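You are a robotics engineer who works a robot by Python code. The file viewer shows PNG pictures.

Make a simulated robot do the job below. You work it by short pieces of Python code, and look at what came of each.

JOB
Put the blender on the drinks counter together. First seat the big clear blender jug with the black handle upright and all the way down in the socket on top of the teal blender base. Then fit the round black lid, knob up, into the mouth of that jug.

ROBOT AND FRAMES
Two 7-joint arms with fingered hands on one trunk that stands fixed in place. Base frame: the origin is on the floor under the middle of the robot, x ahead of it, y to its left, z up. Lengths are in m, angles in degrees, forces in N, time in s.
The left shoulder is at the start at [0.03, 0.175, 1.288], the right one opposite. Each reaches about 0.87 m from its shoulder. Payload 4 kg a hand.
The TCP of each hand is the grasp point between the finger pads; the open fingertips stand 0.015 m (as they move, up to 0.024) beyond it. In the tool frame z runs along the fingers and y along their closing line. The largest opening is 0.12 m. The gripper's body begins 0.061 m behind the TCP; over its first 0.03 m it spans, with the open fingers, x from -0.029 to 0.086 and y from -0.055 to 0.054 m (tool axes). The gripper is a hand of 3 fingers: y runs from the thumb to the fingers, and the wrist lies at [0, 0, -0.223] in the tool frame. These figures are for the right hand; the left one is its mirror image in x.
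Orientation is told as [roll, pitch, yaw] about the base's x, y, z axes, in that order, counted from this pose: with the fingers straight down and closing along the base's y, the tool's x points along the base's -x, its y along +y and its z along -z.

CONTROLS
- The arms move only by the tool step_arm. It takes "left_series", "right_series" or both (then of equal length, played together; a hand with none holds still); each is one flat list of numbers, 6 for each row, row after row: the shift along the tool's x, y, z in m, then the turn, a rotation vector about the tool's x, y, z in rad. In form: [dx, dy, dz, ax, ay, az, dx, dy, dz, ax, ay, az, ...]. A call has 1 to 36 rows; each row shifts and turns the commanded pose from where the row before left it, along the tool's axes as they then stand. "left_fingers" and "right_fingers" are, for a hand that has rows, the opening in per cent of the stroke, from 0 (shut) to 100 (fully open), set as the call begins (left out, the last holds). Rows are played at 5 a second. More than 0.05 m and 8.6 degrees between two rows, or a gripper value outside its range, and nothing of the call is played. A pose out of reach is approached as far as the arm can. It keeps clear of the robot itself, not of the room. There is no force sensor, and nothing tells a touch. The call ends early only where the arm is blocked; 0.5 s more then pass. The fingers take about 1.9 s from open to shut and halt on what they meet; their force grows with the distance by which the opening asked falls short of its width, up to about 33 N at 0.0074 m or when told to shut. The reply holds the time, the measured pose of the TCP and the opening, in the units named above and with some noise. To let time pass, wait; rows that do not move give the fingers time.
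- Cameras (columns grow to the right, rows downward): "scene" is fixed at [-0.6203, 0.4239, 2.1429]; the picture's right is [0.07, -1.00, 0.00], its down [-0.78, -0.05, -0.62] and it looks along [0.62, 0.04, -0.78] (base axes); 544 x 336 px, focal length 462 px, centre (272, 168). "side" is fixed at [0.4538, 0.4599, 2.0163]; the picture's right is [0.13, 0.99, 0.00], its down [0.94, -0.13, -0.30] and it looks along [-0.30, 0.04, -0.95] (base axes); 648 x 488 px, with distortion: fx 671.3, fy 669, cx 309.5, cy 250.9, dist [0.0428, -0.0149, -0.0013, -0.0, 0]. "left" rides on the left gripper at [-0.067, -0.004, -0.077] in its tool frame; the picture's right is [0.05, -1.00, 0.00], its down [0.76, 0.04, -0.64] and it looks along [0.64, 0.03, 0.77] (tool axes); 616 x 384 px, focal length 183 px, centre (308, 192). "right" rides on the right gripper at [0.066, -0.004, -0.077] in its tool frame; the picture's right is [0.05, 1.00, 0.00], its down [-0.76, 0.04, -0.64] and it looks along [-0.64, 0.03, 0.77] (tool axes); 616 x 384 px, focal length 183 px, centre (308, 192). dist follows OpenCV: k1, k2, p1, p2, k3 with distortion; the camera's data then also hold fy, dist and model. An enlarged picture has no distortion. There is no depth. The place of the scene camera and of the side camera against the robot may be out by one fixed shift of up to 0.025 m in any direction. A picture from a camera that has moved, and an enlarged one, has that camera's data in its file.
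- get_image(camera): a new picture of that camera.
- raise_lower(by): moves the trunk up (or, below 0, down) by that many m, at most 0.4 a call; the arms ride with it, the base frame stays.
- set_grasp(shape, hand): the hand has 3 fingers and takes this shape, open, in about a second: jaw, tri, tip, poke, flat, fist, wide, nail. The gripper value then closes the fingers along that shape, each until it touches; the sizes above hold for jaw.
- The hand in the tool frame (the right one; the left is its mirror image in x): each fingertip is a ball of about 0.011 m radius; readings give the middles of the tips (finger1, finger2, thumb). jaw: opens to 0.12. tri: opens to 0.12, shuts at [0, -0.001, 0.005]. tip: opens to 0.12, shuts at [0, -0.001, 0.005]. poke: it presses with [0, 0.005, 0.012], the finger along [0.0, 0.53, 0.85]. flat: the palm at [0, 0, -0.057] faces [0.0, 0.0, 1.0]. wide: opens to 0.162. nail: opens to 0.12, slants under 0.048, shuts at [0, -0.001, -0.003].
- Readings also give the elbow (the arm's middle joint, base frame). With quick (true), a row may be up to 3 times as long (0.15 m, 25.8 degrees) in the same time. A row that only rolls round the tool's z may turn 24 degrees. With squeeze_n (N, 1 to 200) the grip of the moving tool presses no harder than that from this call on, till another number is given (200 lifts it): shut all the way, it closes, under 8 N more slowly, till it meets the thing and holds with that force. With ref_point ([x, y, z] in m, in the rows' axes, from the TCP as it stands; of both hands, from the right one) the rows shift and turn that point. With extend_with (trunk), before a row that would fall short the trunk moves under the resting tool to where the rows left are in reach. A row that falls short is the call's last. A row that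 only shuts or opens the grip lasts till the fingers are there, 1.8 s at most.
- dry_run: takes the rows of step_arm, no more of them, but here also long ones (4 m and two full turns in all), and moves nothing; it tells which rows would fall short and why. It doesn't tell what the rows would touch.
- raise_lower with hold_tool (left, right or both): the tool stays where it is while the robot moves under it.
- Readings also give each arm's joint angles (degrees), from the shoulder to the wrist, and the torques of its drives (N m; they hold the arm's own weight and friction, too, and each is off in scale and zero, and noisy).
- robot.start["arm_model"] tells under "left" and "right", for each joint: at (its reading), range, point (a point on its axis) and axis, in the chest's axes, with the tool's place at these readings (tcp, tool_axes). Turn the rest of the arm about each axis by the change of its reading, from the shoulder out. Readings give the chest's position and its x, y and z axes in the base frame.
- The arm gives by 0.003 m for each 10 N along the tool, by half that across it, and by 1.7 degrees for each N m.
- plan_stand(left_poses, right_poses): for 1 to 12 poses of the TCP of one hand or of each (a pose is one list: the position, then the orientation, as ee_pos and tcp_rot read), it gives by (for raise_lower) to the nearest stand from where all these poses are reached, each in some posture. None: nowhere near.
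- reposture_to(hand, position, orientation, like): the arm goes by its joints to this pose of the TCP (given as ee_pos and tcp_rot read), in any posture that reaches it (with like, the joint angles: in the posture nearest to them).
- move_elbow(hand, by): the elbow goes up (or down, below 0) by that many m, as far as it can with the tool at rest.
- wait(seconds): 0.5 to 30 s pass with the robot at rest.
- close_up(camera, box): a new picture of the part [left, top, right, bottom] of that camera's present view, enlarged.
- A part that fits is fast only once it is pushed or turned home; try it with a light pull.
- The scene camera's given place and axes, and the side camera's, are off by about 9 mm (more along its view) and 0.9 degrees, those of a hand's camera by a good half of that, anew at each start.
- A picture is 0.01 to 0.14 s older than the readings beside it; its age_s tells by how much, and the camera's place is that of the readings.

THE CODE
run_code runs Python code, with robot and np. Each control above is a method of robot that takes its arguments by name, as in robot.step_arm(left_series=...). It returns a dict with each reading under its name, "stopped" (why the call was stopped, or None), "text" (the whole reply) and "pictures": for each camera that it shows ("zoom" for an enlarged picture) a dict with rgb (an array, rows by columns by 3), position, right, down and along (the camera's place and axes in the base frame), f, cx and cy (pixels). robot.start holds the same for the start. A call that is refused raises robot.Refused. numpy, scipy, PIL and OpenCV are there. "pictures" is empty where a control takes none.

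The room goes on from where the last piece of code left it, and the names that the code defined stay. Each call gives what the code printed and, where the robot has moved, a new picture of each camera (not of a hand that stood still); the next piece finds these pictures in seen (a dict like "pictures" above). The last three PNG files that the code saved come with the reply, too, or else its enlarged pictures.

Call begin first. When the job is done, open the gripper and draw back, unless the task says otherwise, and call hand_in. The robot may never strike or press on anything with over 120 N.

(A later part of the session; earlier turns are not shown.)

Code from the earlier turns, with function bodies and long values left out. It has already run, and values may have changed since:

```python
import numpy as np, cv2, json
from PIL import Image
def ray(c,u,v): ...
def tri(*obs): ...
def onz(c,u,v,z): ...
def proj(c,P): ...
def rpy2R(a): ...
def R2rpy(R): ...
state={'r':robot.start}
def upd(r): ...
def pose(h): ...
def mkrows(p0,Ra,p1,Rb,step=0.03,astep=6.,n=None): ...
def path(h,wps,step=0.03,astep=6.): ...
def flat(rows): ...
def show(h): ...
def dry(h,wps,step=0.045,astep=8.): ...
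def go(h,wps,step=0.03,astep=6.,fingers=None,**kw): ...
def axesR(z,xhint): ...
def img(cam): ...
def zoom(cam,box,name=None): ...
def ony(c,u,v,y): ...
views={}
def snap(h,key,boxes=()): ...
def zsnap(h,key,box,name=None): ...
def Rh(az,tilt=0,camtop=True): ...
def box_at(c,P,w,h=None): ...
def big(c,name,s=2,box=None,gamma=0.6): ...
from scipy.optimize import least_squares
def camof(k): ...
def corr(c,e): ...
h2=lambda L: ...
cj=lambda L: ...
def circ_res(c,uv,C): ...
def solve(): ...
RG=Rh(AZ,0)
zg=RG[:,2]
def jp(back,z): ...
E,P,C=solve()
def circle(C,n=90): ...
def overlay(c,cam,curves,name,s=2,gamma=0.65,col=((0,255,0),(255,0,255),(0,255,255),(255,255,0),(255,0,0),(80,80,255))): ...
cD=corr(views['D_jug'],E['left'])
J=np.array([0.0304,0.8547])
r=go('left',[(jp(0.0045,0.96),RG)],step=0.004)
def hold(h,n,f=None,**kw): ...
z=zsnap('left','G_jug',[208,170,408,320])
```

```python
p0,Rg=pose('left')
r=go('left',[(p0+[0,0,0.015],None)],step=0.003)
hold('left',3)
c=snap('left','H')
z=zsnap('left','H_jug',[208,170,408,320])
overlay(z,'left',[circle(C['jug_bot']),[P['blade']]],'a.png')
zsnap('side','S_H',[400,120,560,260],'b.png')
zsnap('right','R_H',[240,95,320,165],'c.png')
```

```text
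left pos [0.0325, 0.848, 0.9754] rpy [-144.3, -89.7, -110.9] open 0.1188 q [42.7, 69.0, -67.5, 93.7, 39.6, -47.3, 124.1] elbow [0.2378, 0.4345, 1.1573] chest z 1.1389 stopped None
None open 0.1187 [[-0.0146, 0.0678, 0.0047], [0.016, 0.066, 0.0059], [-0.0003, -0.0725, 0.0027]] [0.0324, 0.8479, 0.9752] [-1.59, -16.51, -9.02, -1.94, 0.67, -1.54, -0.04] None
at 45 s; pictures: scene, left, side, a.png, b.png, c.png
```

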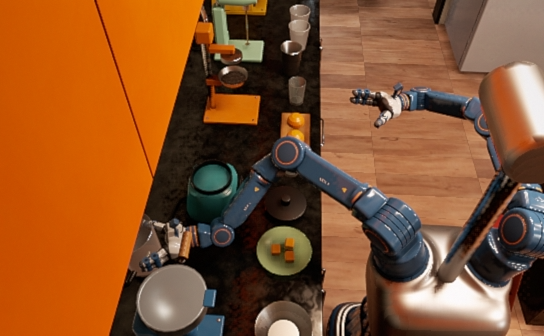

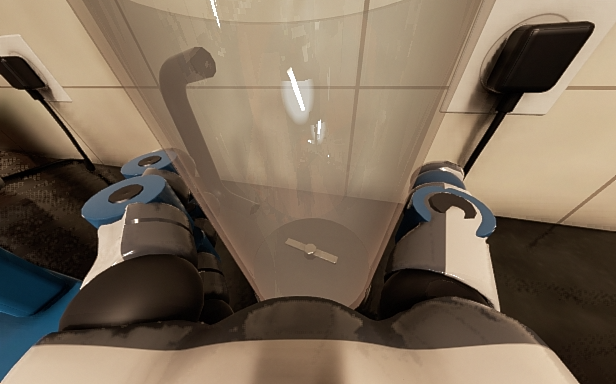

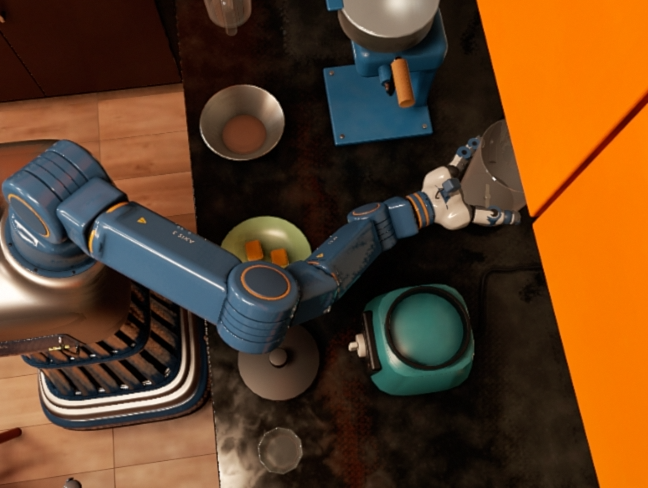

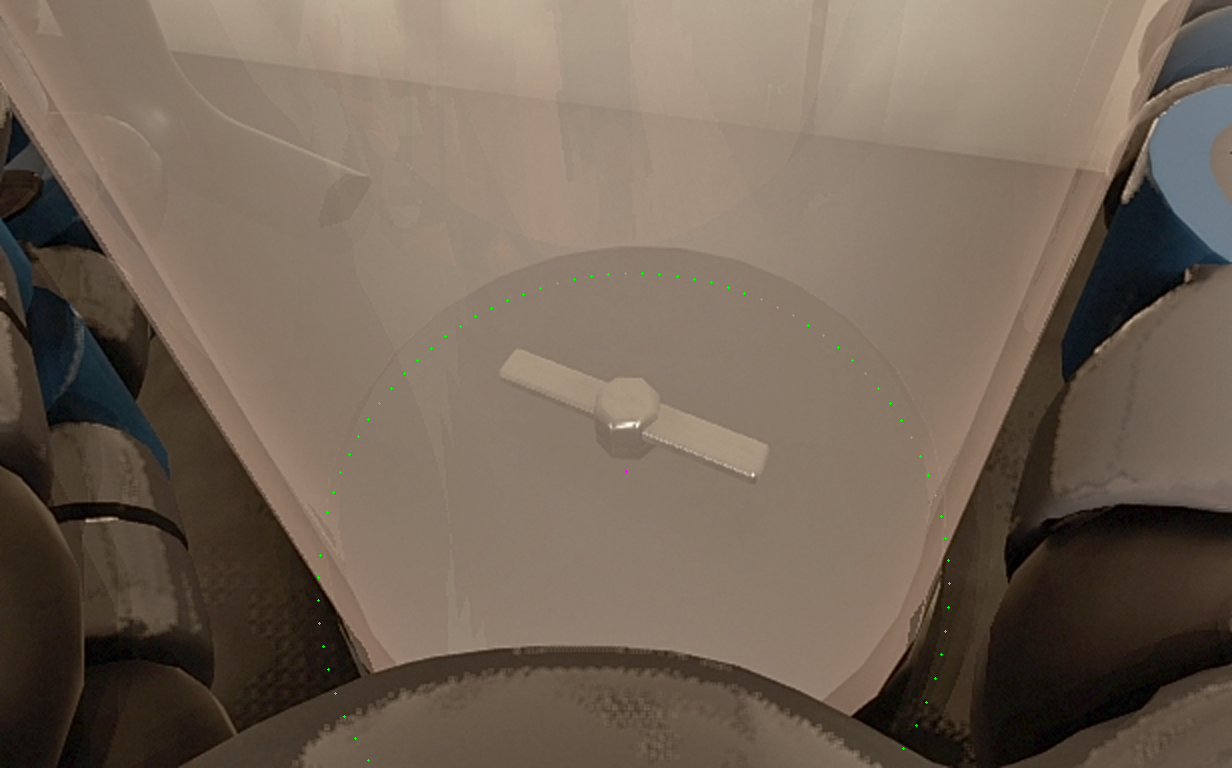

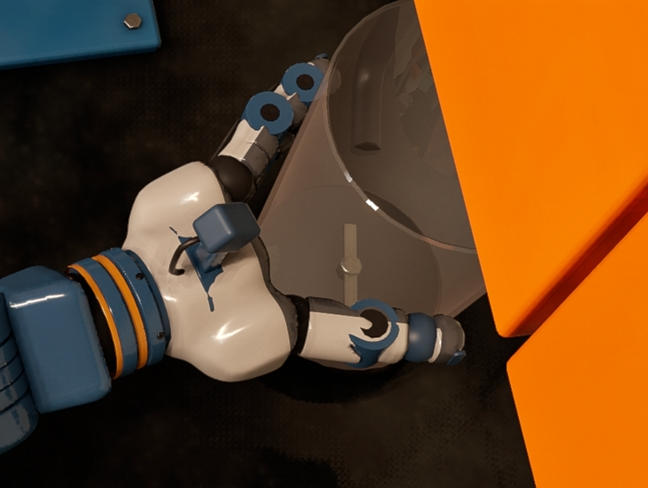

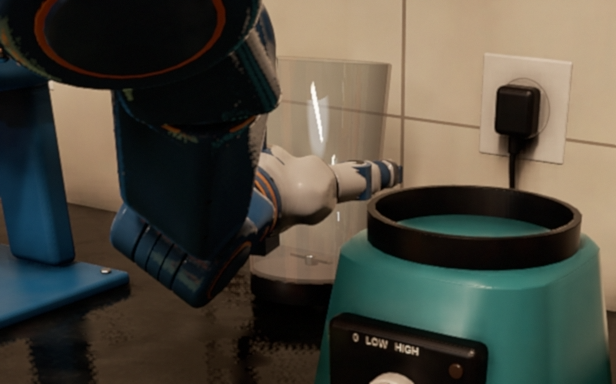

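```python
r=go('left',[(p0+[0,0,-0.001]-zg*0.005,None)],step=0.003)
hold('left',2)
z=zsnap('left','I0',[208,170,408,320])
zsnap('side','S_I0',[400,120,560,260],'b.png')
hold('left',5,82)
hold('left',4,100)
c=snap('left','I')
z=zsnap('left','I_jug',[208,170,408,320])
overlay(z,'left',[circle(C['jug_bot']),[P['blade']]],'a.png')
zsnap('side','S_I',[400,120,560,260],'c.png')
```

```text
left pos [0.0329, 0.8426, 0.9636] rpy [-147.2, -89.7, -108.0] open 0.1169 q [42.9, 72.5, -67.5, 92.9, 42.4, -47.6, 124.8] elbow [0.242, 0.4308, 1.1479] chest z 1.1481 stopped None
None open 0.1163 [[-0.0155, 0.0645, 0.006], [0.0153, 0.0625, 0.0062], [0.0006, -0.0697, 0.0039]] [0.0328, 0.8423, 0.9635] [-2.58, -15.5, -7.64, -1.62, 0.16, -1.35, 0.0] None
82 open 0.1282 [[-0.0155, 0.0766, 0.0003], [0.015, 0.0767, 0.0008], [0.0005, -0.0784, -0.0007]] [0.0335, 0.8426, 0.962] [-2.14, -15.7, -7.94, -0.85, 0.51, -1.23, 0.04] None
100 open 0.1606 [[-0.0144, 0.0901, -0.0098], [0.0151, 0.0897, -0.0091], [-0.0004, -0.0907, -0.0117]] [0.0335, 0.8426, 0.962] [-2.03, -15.65, -7.93, -0.84, 0.49, -1.19, -0.01] None
at 55 s; pictures: scene, left, side, b.png, a.png, c.png
```

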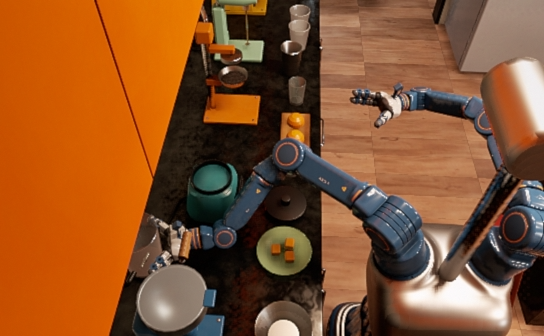

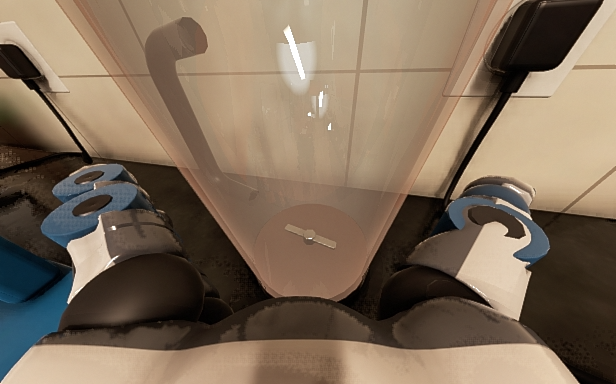

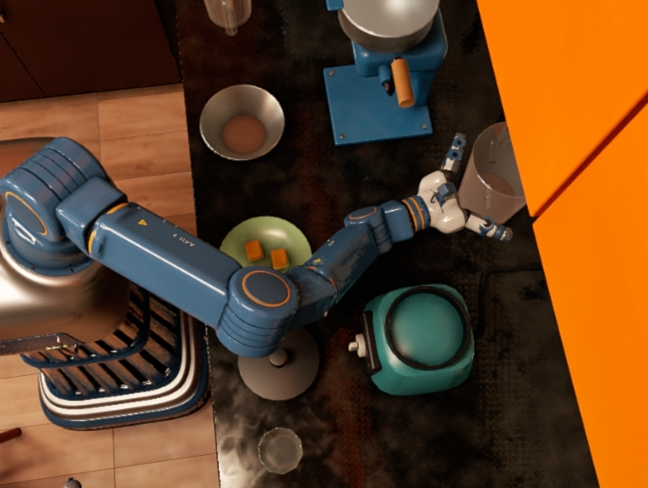

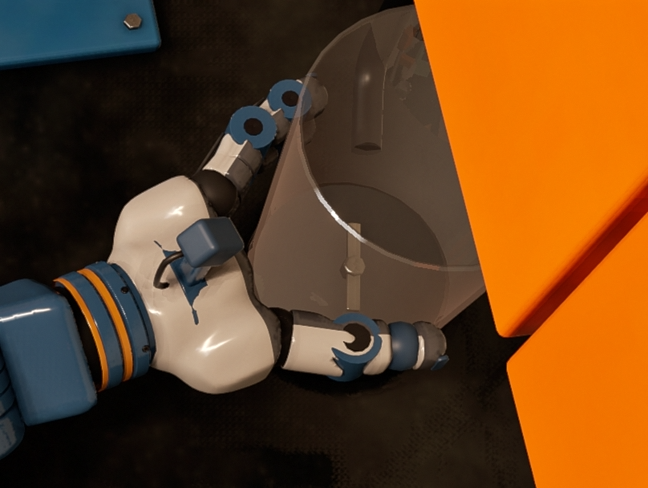

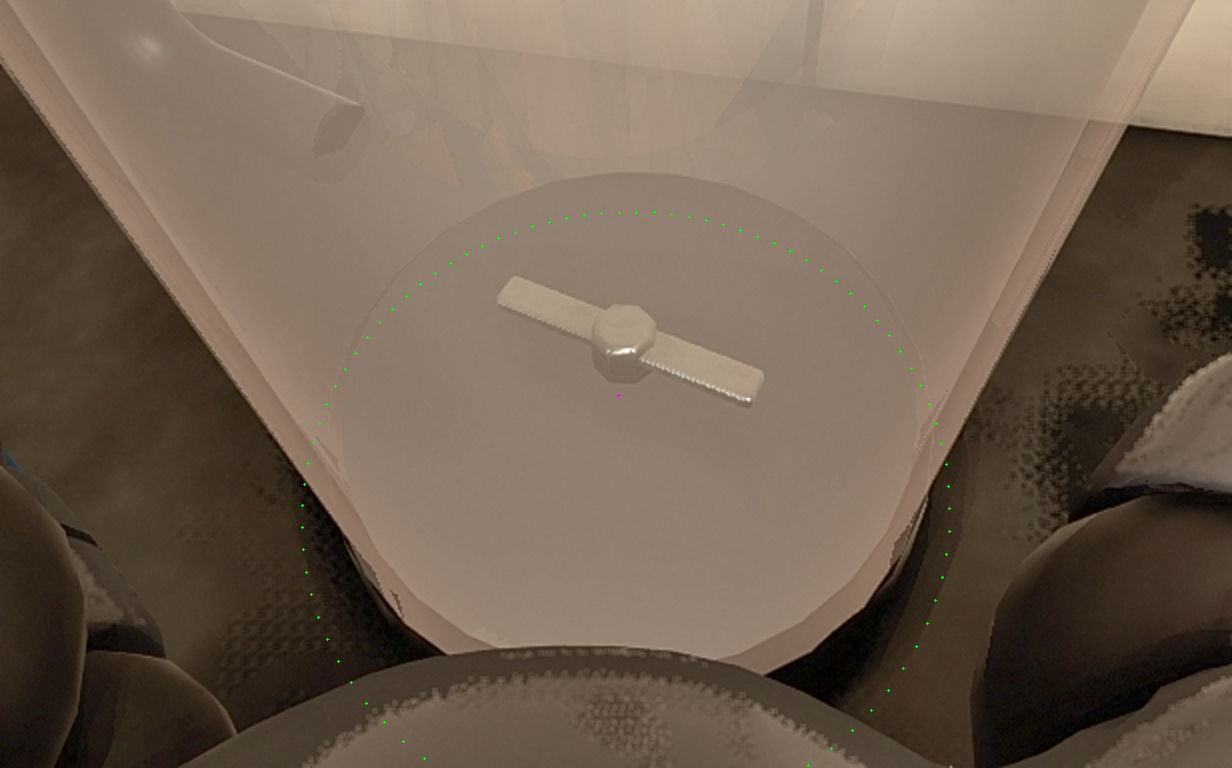

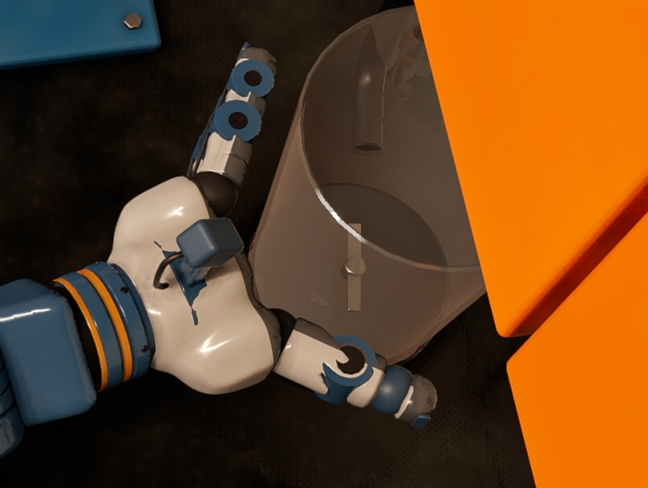

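```python
r=go('left',[(jp(0.07,0.965),RG),(jp(0.115,1.0),RG)],step=0.015)
r=upd(robot.set_grasp(shape='jaw',hand='left'))
zsnap('left','K_jug',[158,60,458,260],'a.png')
r=go('left',[([0.085,0.72,1.12],RG),([0.15,0.70,1.2],Rh(100,0))],step=0.025)
hold('left',10,0)
zsnap('side','S_K',[340,150,500,290],'b.png')
zsnap('left','K2_jug',[178,110,378,290],'c.png')
```

```text
left pos [0.0599, 0.7441, 0.9985] rpy [-142.6, -89.8, -112.2] open 0.1606 q [26.7, 66.3, -68.7, 117.7, 41.8, -56.5, 127.8] elbow [0.2919, 0.3738, 1.2061] chest z 1.1476 stopped None
left pos [0.1501, 0.7022, 1.2036] rpy [-36.3, -89.4, 136.5] open 0.1194 q [-12.7, 48.0, -100.2, 127.0, 32.6, -38.3, 111.6] elbow [0.2745, 0.2346, 1.3681] chest z 1.1495 stopped None
0 open 0.0 [[-0.0184, -0.0011, 0.0022], [0.0175, -0.0041, 0.001], [0.0001, -0.001, -0.0019]] [0.1499, 0.7022, 1.2032] [-3.0, -6.22, -6.59, -3.67, 0.26, -1.37, 0.02] None
at 68 s; pictures: scene, left, side, a.png, b.png, c.png
```

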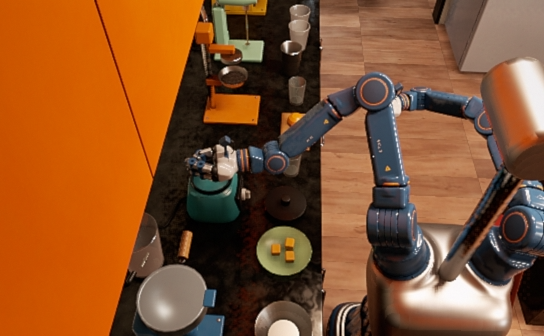

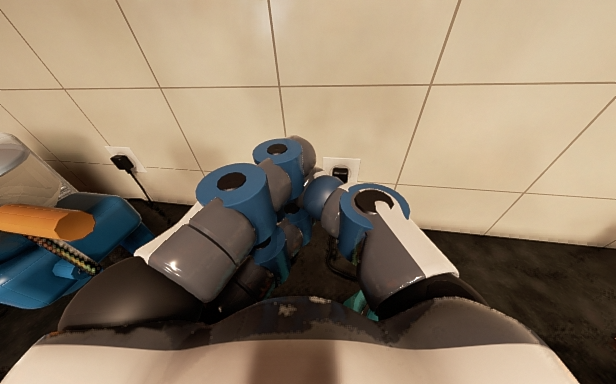

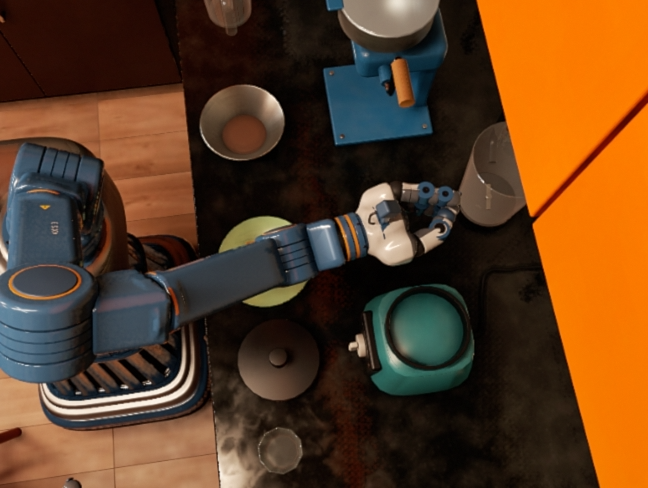

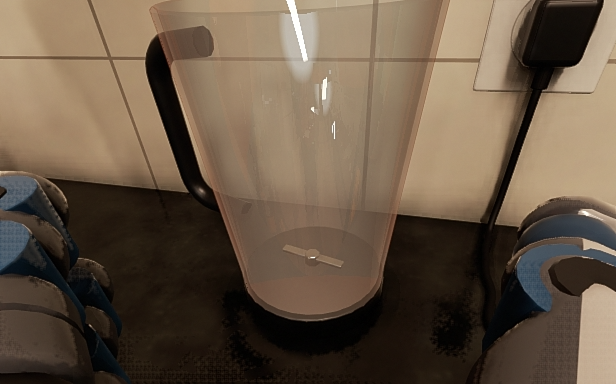

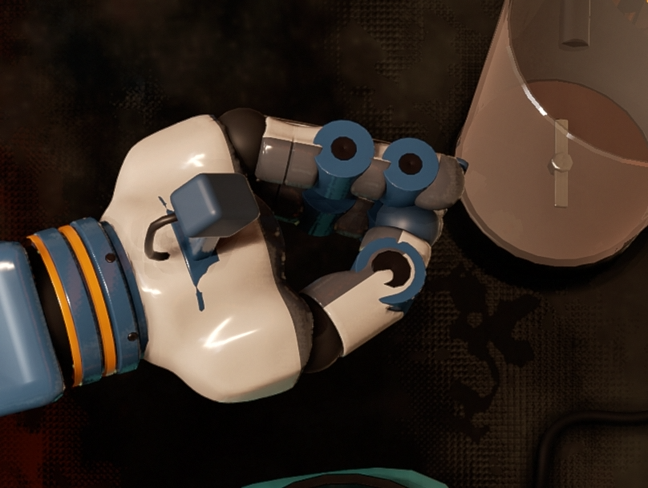

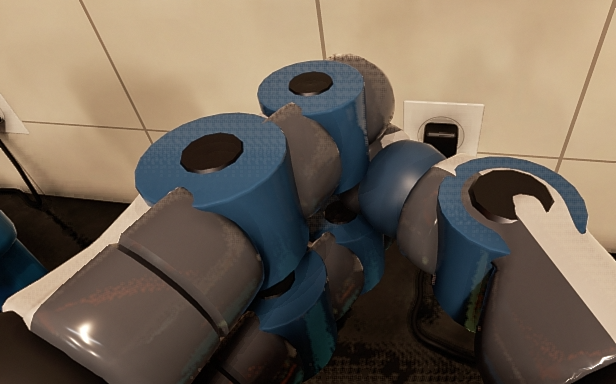

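```python
hold('left',6,20)
hold('left',6,3)
z=zsnap('side','S_L',[355,170,475,275]);big(z,'a.png',2,None,0.8)
cK=corr(views['K_jug'],E['left'])
print('blade',onz(cK,312.5,255,0.8921))
def fitc(cam,uv,z,r,init):
    s=least_squares(lambda x:circ_res(cam,uv,np.r_[x,z,r]),init);return s.x,np.round(s.fun,1)
print(fitc(cK,[(246,288),(270,313),(315,322),(358,311),(383,283)],0.8792,0.0541,J))
print('hend',onz(cK,203,41,1.0306))
```

```text
20 open 0.0235 [[-0.0147, 0.0227, 0.0053], [0.0145, 0.0225, 0.0057], [0.0002, -0.0237, 0.0038]] [0.1499, 0.7022, 1.2032] [-3.03, -6.04, -6.43, -3.47, 0.32, -1.35, 0.02] None
3 open 0.0045 [[-0.0145, 0.0121, 0.0052], [0.015, 0.012, 0.0051], [0.0003, -0.0139, 0.003]] [0.1499, 0.7023, 1.2033] [-3.17, -6.09, -6.82, -3.73, 0.31, -1.38, 0.01] None
blade [0.0282 0.8662 0.8921]
(array([0.0285, 0.8666]), array([ 0.1,  0.2, -0.3,  0.1,  0.1]))
hend [-0.0328  0.8756  1.0306]
at 74 s; pictures: scene, left, side, a.png
```

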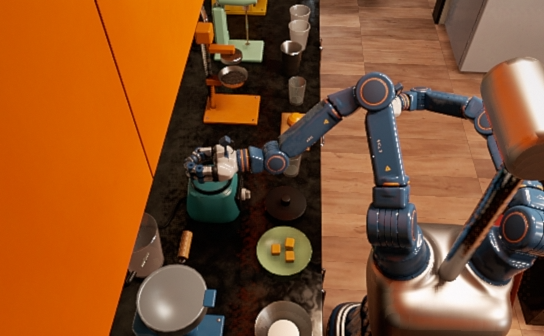

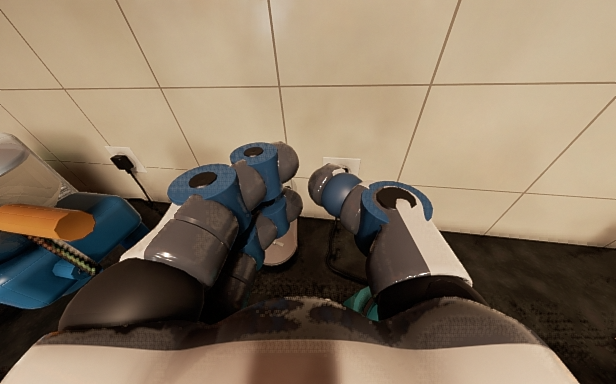

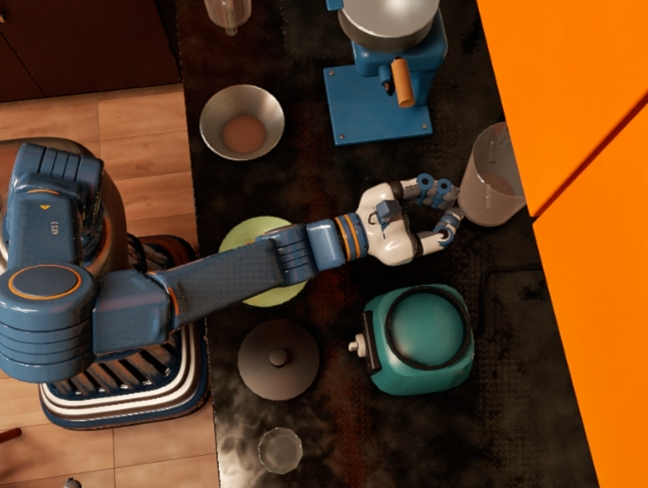

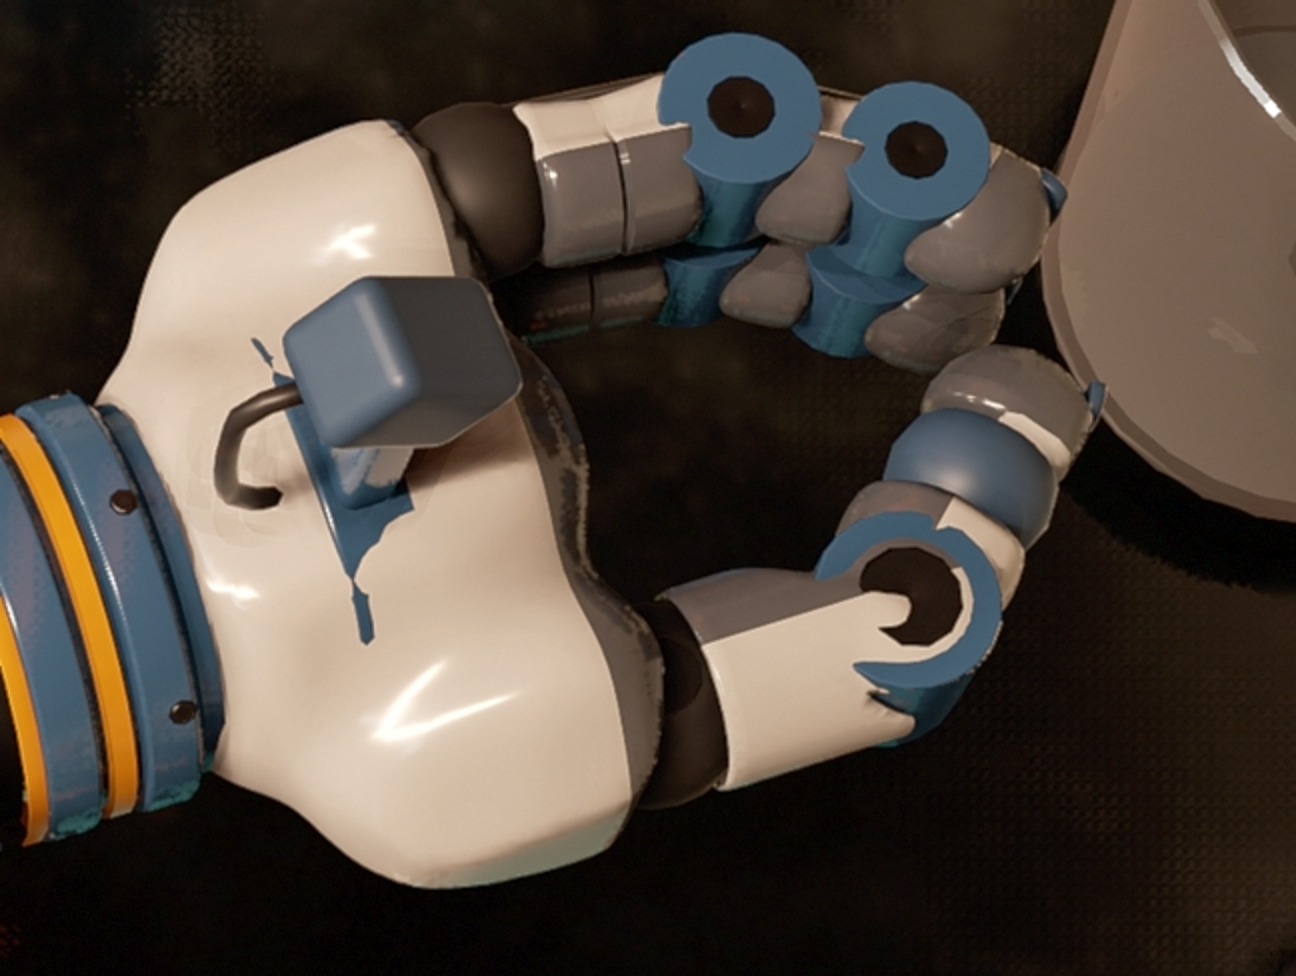

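```python
J=np.array([0.0284,0.8664])
def Rp(az,lean):
    a=np.radians(az);l=np.radians(lean);out=np.array([np.cos(a),np.sin(a),0]);up=np.array([0,0,1.])
    z=-np.sin(l)*out-np.cos(l)*up;y=np.cos(l)*out-np.sin(l)*up
    return np.c_[np.cross(y,z),y,z]
hold('left',4,45)
r=upd(robot.raise_lower(by=0.11,hold_tool='left'));show('left')
W=[([0.17,0.64,1.20],rpy2R([0,0,80])),([0.17,0.64,1.20],rpy2R([0,0,0])),([0.17,0.66,1.18],rpy2R([0,0,-75])),([0.15,0.70,1.16],Rp(-55,14))]
dry('left',W,astep=8.5)
```

```text
45 open 0.0521 [[-0.0151, 0.0368, 0.0047], [0.0157, 0.0369, 0.0051], [-0.0004, -0.0387, 0.0038]] [0.1499, 0.7023, 1.2033] [-3.13, -6.4, -6.57, -3.56, 0.26, -1.31, 0.01] None
left pos [0.1499, 0.7021, 1.202] rpy [-39.0, -89.4, 139.0] open 0.0521 q [2.8, 57.9, -81.5, 127.2, 39.8, -49.1, 120.5] elbow [0.3127, 0.2803, 1.4027] chest z 1.2567 stopped None
Traceback (most recent call last):
  File "code24", line 10, in <module>
    dry('left',W,astep=8.5)
    ~~~^^^^^^^^^^^^^^^^^^^^
  File "code4", line 29, in dry
    r=robot.dry_run(**{h+'_series':flat(rows)});print(r['text']);return r
Refused: series must be a list of 6 to 216 entries
at 78 s; pictures: scene, right, left, side
```

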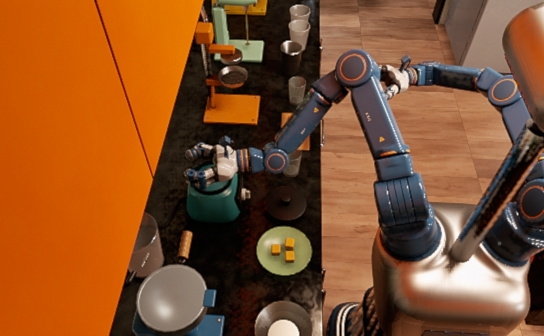

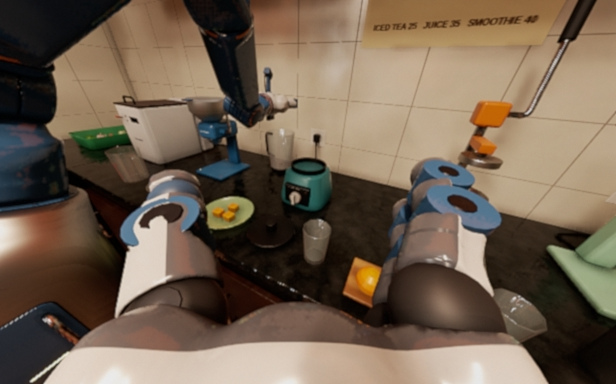

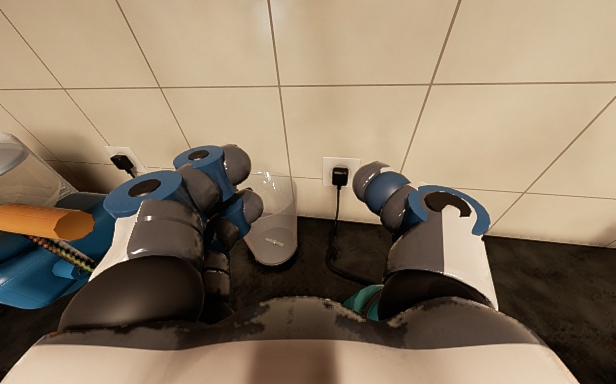

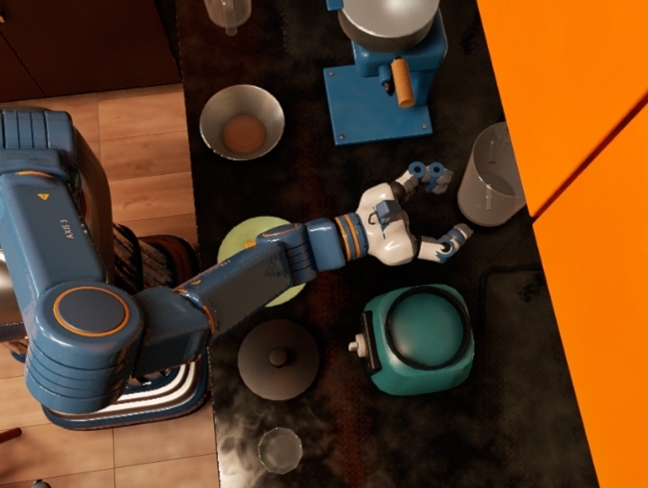

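```python
dry('left',W,step=0.1,astep=20)
r=go('left',W[:1],astep=7)
```

```text
every row is in reach
left fingertips at the last pose, as now bent (base frame): [[0.157, 0.663, 1.147], [0.182, 0.68, 1.147], [0.127, 0.732, 1.166]]
left pos [0.1689, 0.6385, 1.2017] rpy [0.3, 0.2, 79.7] open 0.0519 q [18.7, 20.1, -67.6, 87.2, 17.1, 65.3, 83.6] elbow [0.1399, 0.3499, 1.5202] chest z 1.2571 stopped None
at 82 s; pictures: scene, left, side
```

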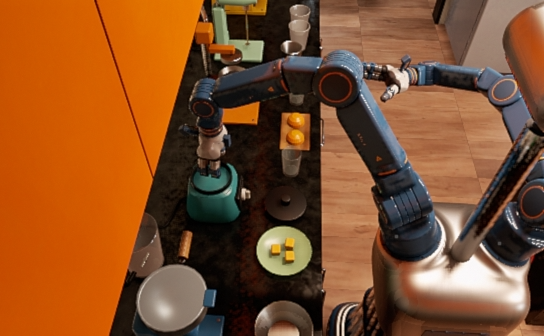

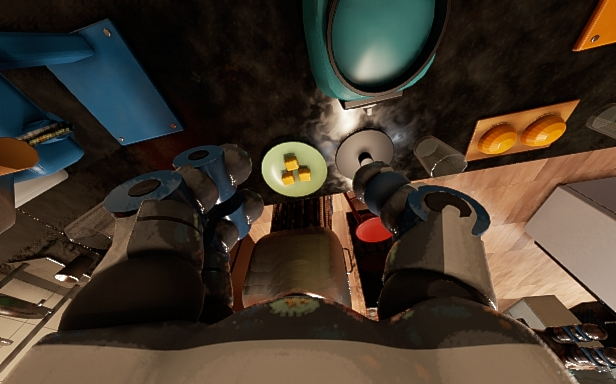

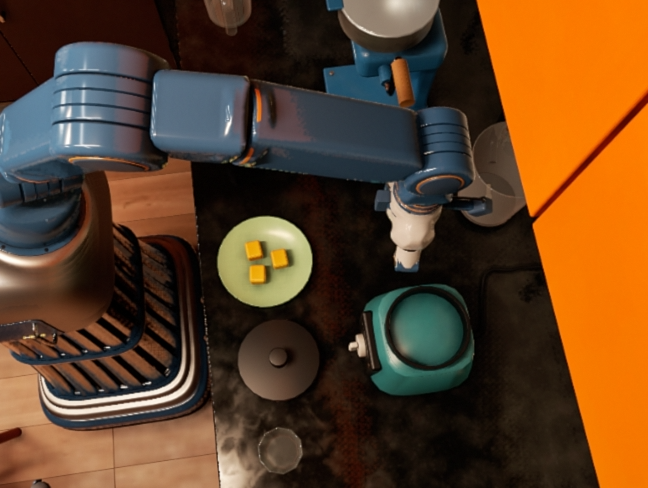

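```python
PAZ=-55;RP=Rp(PAZ,14);out=np.array([np.cos(np.radians(PAZ)),np.sin(np.radians(PAZ)),0])
PP=np.r_[J,1.025]+out*0.0648
print(PP)
r=go('left',W[1:],astep=8)
dry('left',[(PP-RP[:,2]*0.075,RP),(PP,RP),(PP+[0,0,0.16],RP)])
r=go('left',[(PP-RP[:,2]*0.075,RP)],step=0.02)
print(r['left_joint torques'])
zsnap('right','R_M',[220,90,340,190],'a.png')
```

```text
[0.0656 0.8133 1.025 ]
left pos [0.1494, 0.7022, 1.159] rpy [-14.3, 0.0, -145.0] open 0.0519 q [50.2, 18.5, -25.9, 85.7, -11.6, 49.8, -121.1] elbow [0.1041, 0.3857, 1.5079] chest z 1.2571 stopped None
every row is in reach
left fingertips at the last pose, as now bent (base frame): [[0.074, 0.775, 1.171], [0.098, 0.793, 1.171], [0.044, 0.844, 1.19]]
left pos [0.0762, 0.7958, 1.0977] rpy [-13.5, 0.0, -144.8] open 0.0519 q [70.9, 36.0, -20.2, 62.0, 1.4, 53.1, -138.2] elbow [0.0914, 0.4612, 1.4172] chest z 1.2571 stopped None
[-1.47, -18.71, -1.9, -5.87, -0.21, -0.3, 0.06]
at 90 s; pictures: scene, left, side, a.png
```

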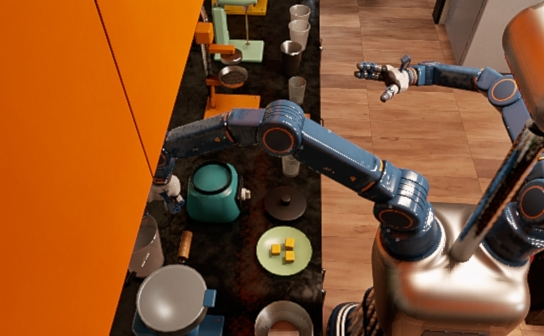

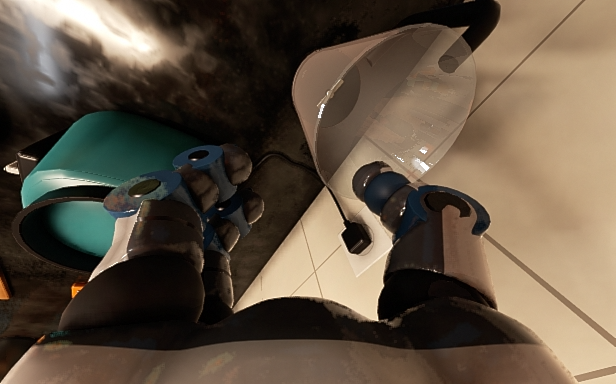

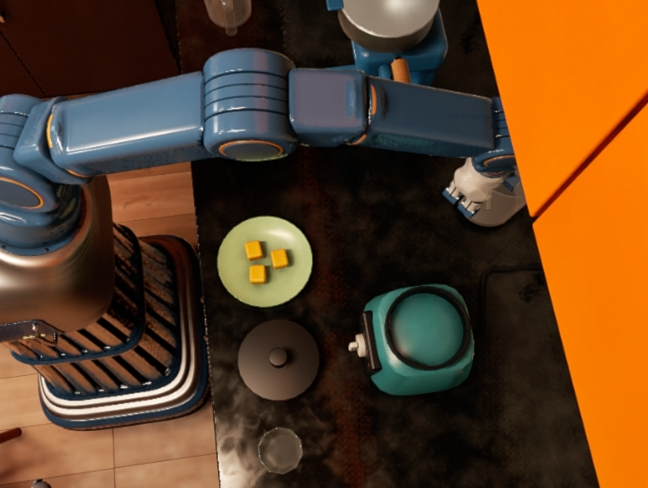

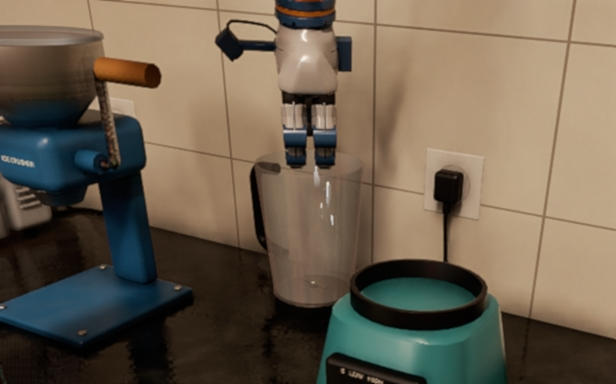

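```python
def jugcurves(c0,ax=np.array([0,0,1.])):
    ax=ax/np.linalg.norm(ax);e1=np.cross([0,1,0],ax);e1/=np.linalg.norm(e1);e2=np.cross(ax,e1)
    t=np.linspace(0,2*np.pi,90)[:,None]
    return [c0+ax*h+rr*(np.cos(t)*e1+np.sin(t)*e2) for h,rr in ((0.1921,0.0671),(0.0202,0.0541),(0,0.054))]+[[c0+ax*0.0331]]
z=zsnap('left','M_jug',[250,0,530,210]);overlay(z,'left',jugcurves(np.r_[J,0.859]),'a.png')
r=go('left',[(PP-RP[:,2]*0.02,RP)],step=0.012)
r=go('left',[(PP,RP)],step=0.007)
hold('left',4,20)
c=snap('left','N');overlay(c,'left',jugcurves(np.r_[J,0.859]),'b.png')
z=zsnap('right','R_N',[235,110,315,185]);overlay(z,'right',jugcurves(np.r_[J,0.859]),'c.png')
```

```text
left pos [0.069, 0.8107, 1.0457] rpy [-14.3, -0.1, -144.8] open 0.0519 q [73.4, 43.3, -19.2, 57.5, 2.2, 49.8, -138.3] elbow [0.0909, 0.4827, 1.3773] chest z 1.2571 stopped None
left pos [0.0645, 0.8139, 1.023] rpy [-14.1, 0.4, -145.2] open 0.0519 q [74.9, 45.8, -18.1, 56.4, 2.8, 48.1, -139.3] elbow [0.086, 0.4873, 1.3637] chest z 1.2571 stopped None
20 open 0.024 [[-0.0142, 0.0227, 0.0047], [0.015, 0.0224, 0.0055], [-0.0002, -0.0237, 0.0034]] [0.0643, 0.8138, 1.0229] [-1.0, -19.83, -1.99, -5.35, -0.15, -0.46, -0.01] None
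at 95 s; pictures: scene, left, side, a.png, b.png, c.png
```

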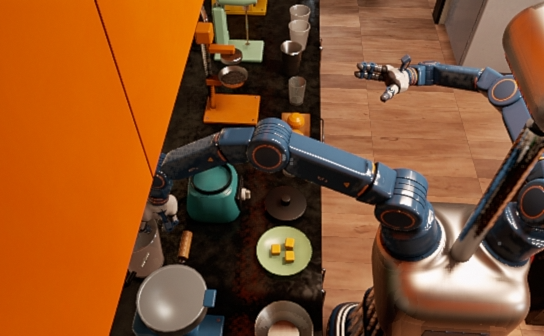

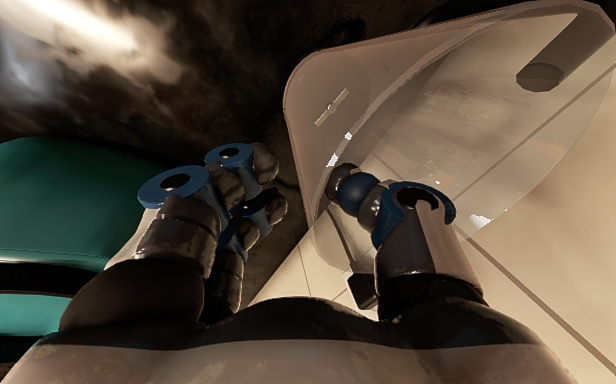

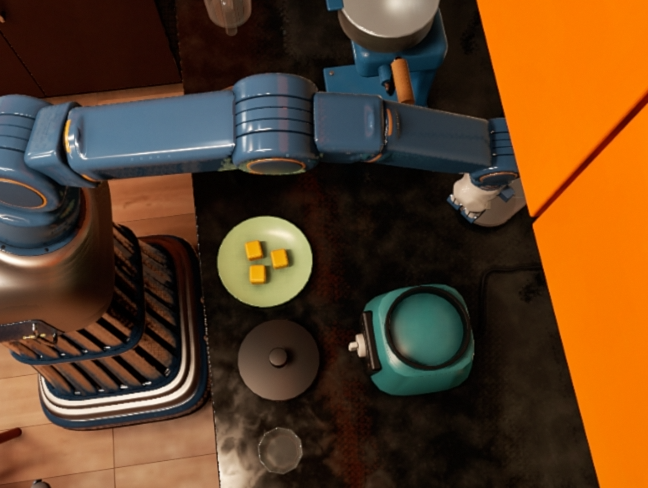

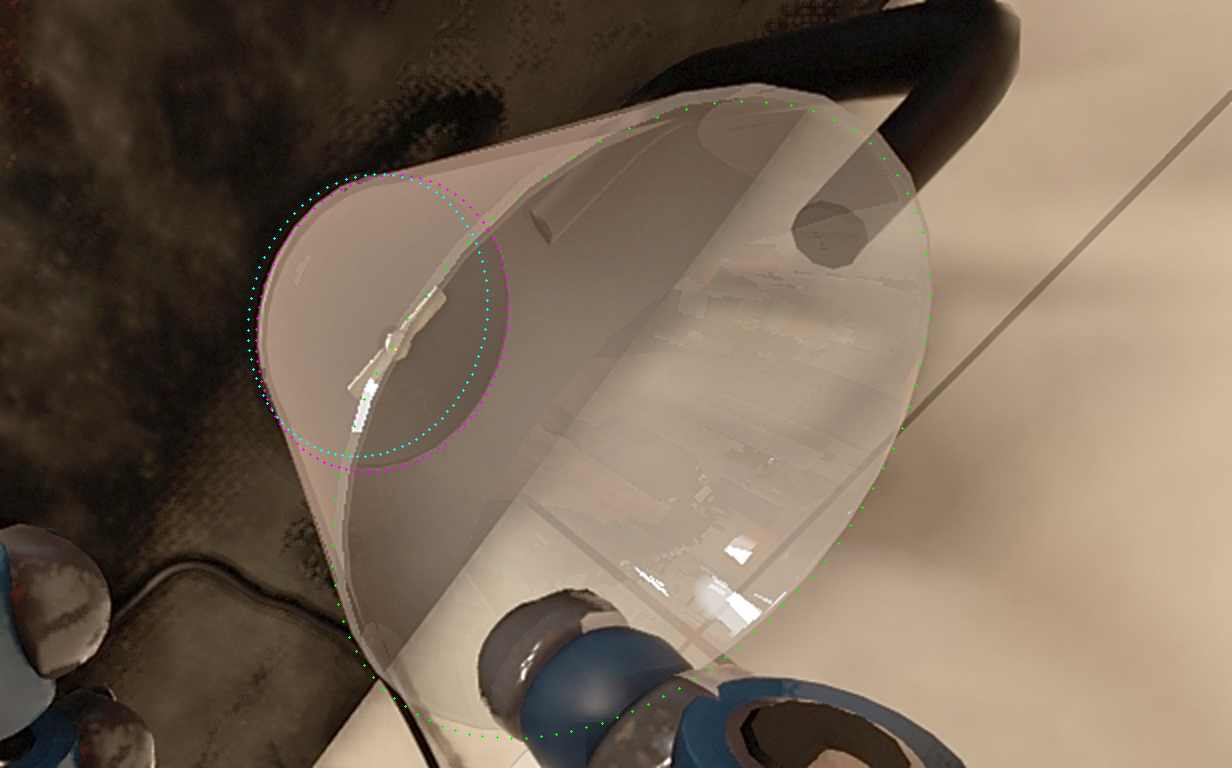

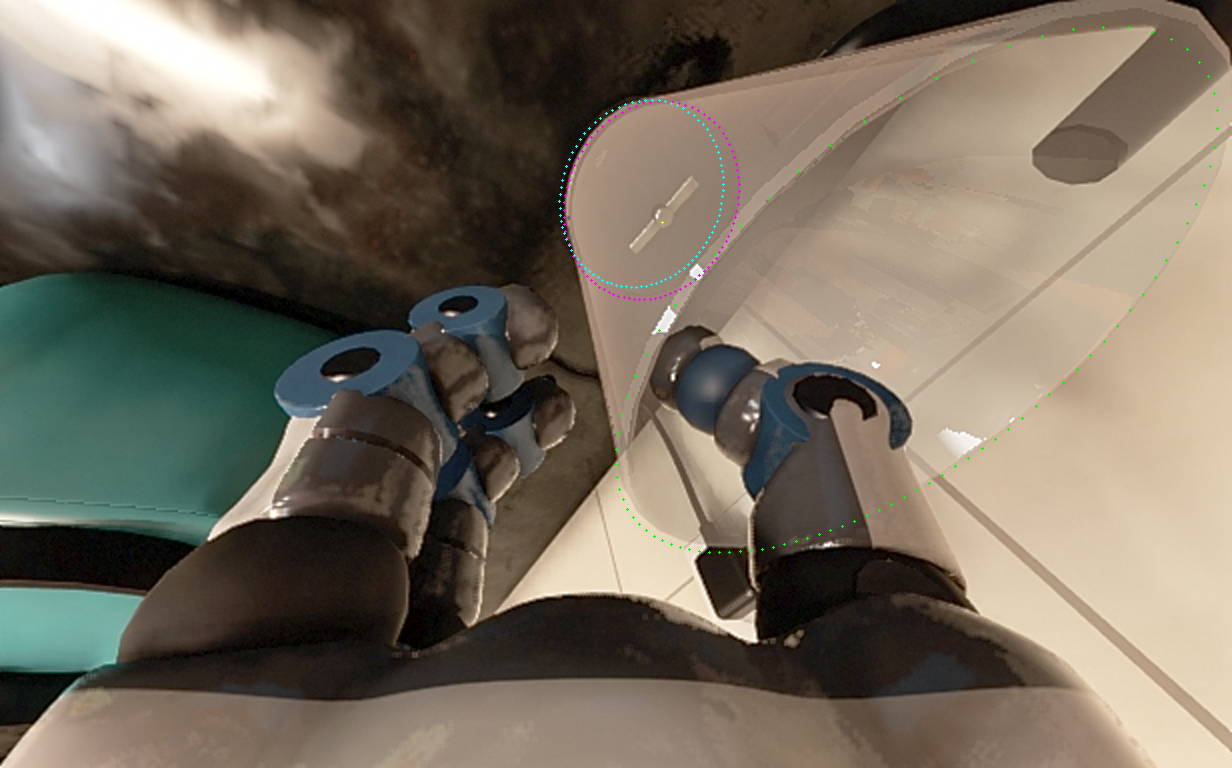

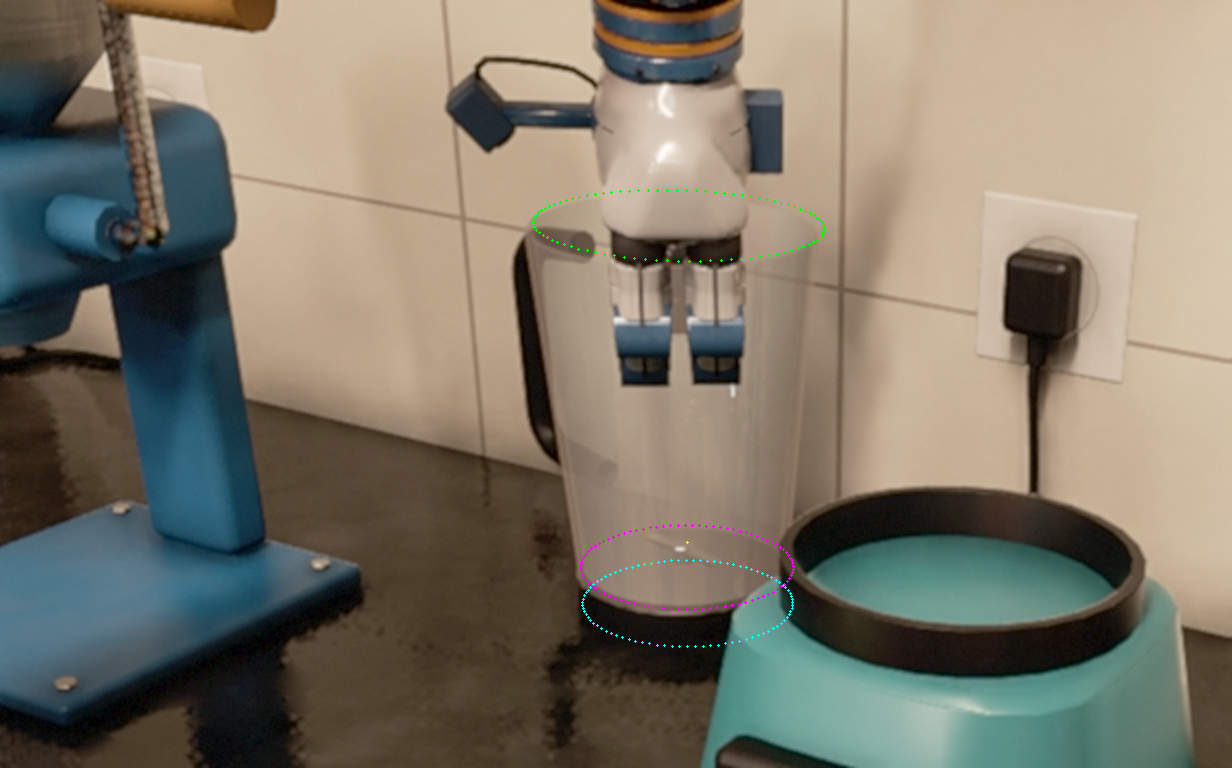

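```python
zsnap('left','N_b',[280,50,400,150])
hold('left',4,8)
hold('left',6,0,squeeze_n=200)
c=snap('left','O');zsnap('left','O_b',[280,50,400,150])
p0,_=pose('left')
r=go('left',[(p0+[0,0,0.02],None)],step=0.003)
hold('left',4)
c=snap('left','Q');z=zsnap('left','Q_b',[280,50,400,150])
p1,_=pose('left')
overlay(c,'left',jugcurves(np.r_[J,0.859]+p1-p0),'a.png')
z=zsnap('right','R_Q',[235,110,315,185]);overlay(z,'right',jugcurves(np.r_[J,0.859]+p1-p0),'b.png')
Image.fromarray(np.hstack([views[k]['rgb'][:,100:500] for k in('N_b','O_b','Q_b')])).save('c.png')
```

```text
8 open 0.0096 [[-0.014, 0.0147, 0.0048], [0.0148, 0.0153, 0.0054], [-0.0001, -0.0175, 0.0032]] [0.0652, 0.813, 1.0242] [-0.9, -19.98, -2.12, -5.38, -0.13, -0.42, 0.02] None
0 open 0.0013 [[-0.0147, 0.0084, 0.0066], [0.0157, 0.0094, 0.0069], [-0.0001, -0.0109, 0.0017]] [0.0655, 0.8126, 1.0244] [-0.57, -22.52, -2.75, -7.27, -0.39, -0.65, 0.02] None
left pos [0.0665, 0.8138, 1.0451] rpy [-13.7, 0.1, -145.2] open 0.0011 q [74.7, 43.8, -18.1, 56.2, 2.5, 50.6, -139.4] elbow [0.0884, 0.4847, 1.3773] chest z 1.2595 stopped None
None open 0.0014 [[-0.0151, 0.0081, 0.0072], [0.0158, 0.008, 0.0076], [-0.0007, -0.0111, 0.0028]] [0.0665, 0.8139, 1.0451] [-0.9, -22.88, -2.62, -7.51, -0.47, -0.81, -0.02] None
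at 102 s; pictures: scene, left, side, a.png, b.png, c.png
```

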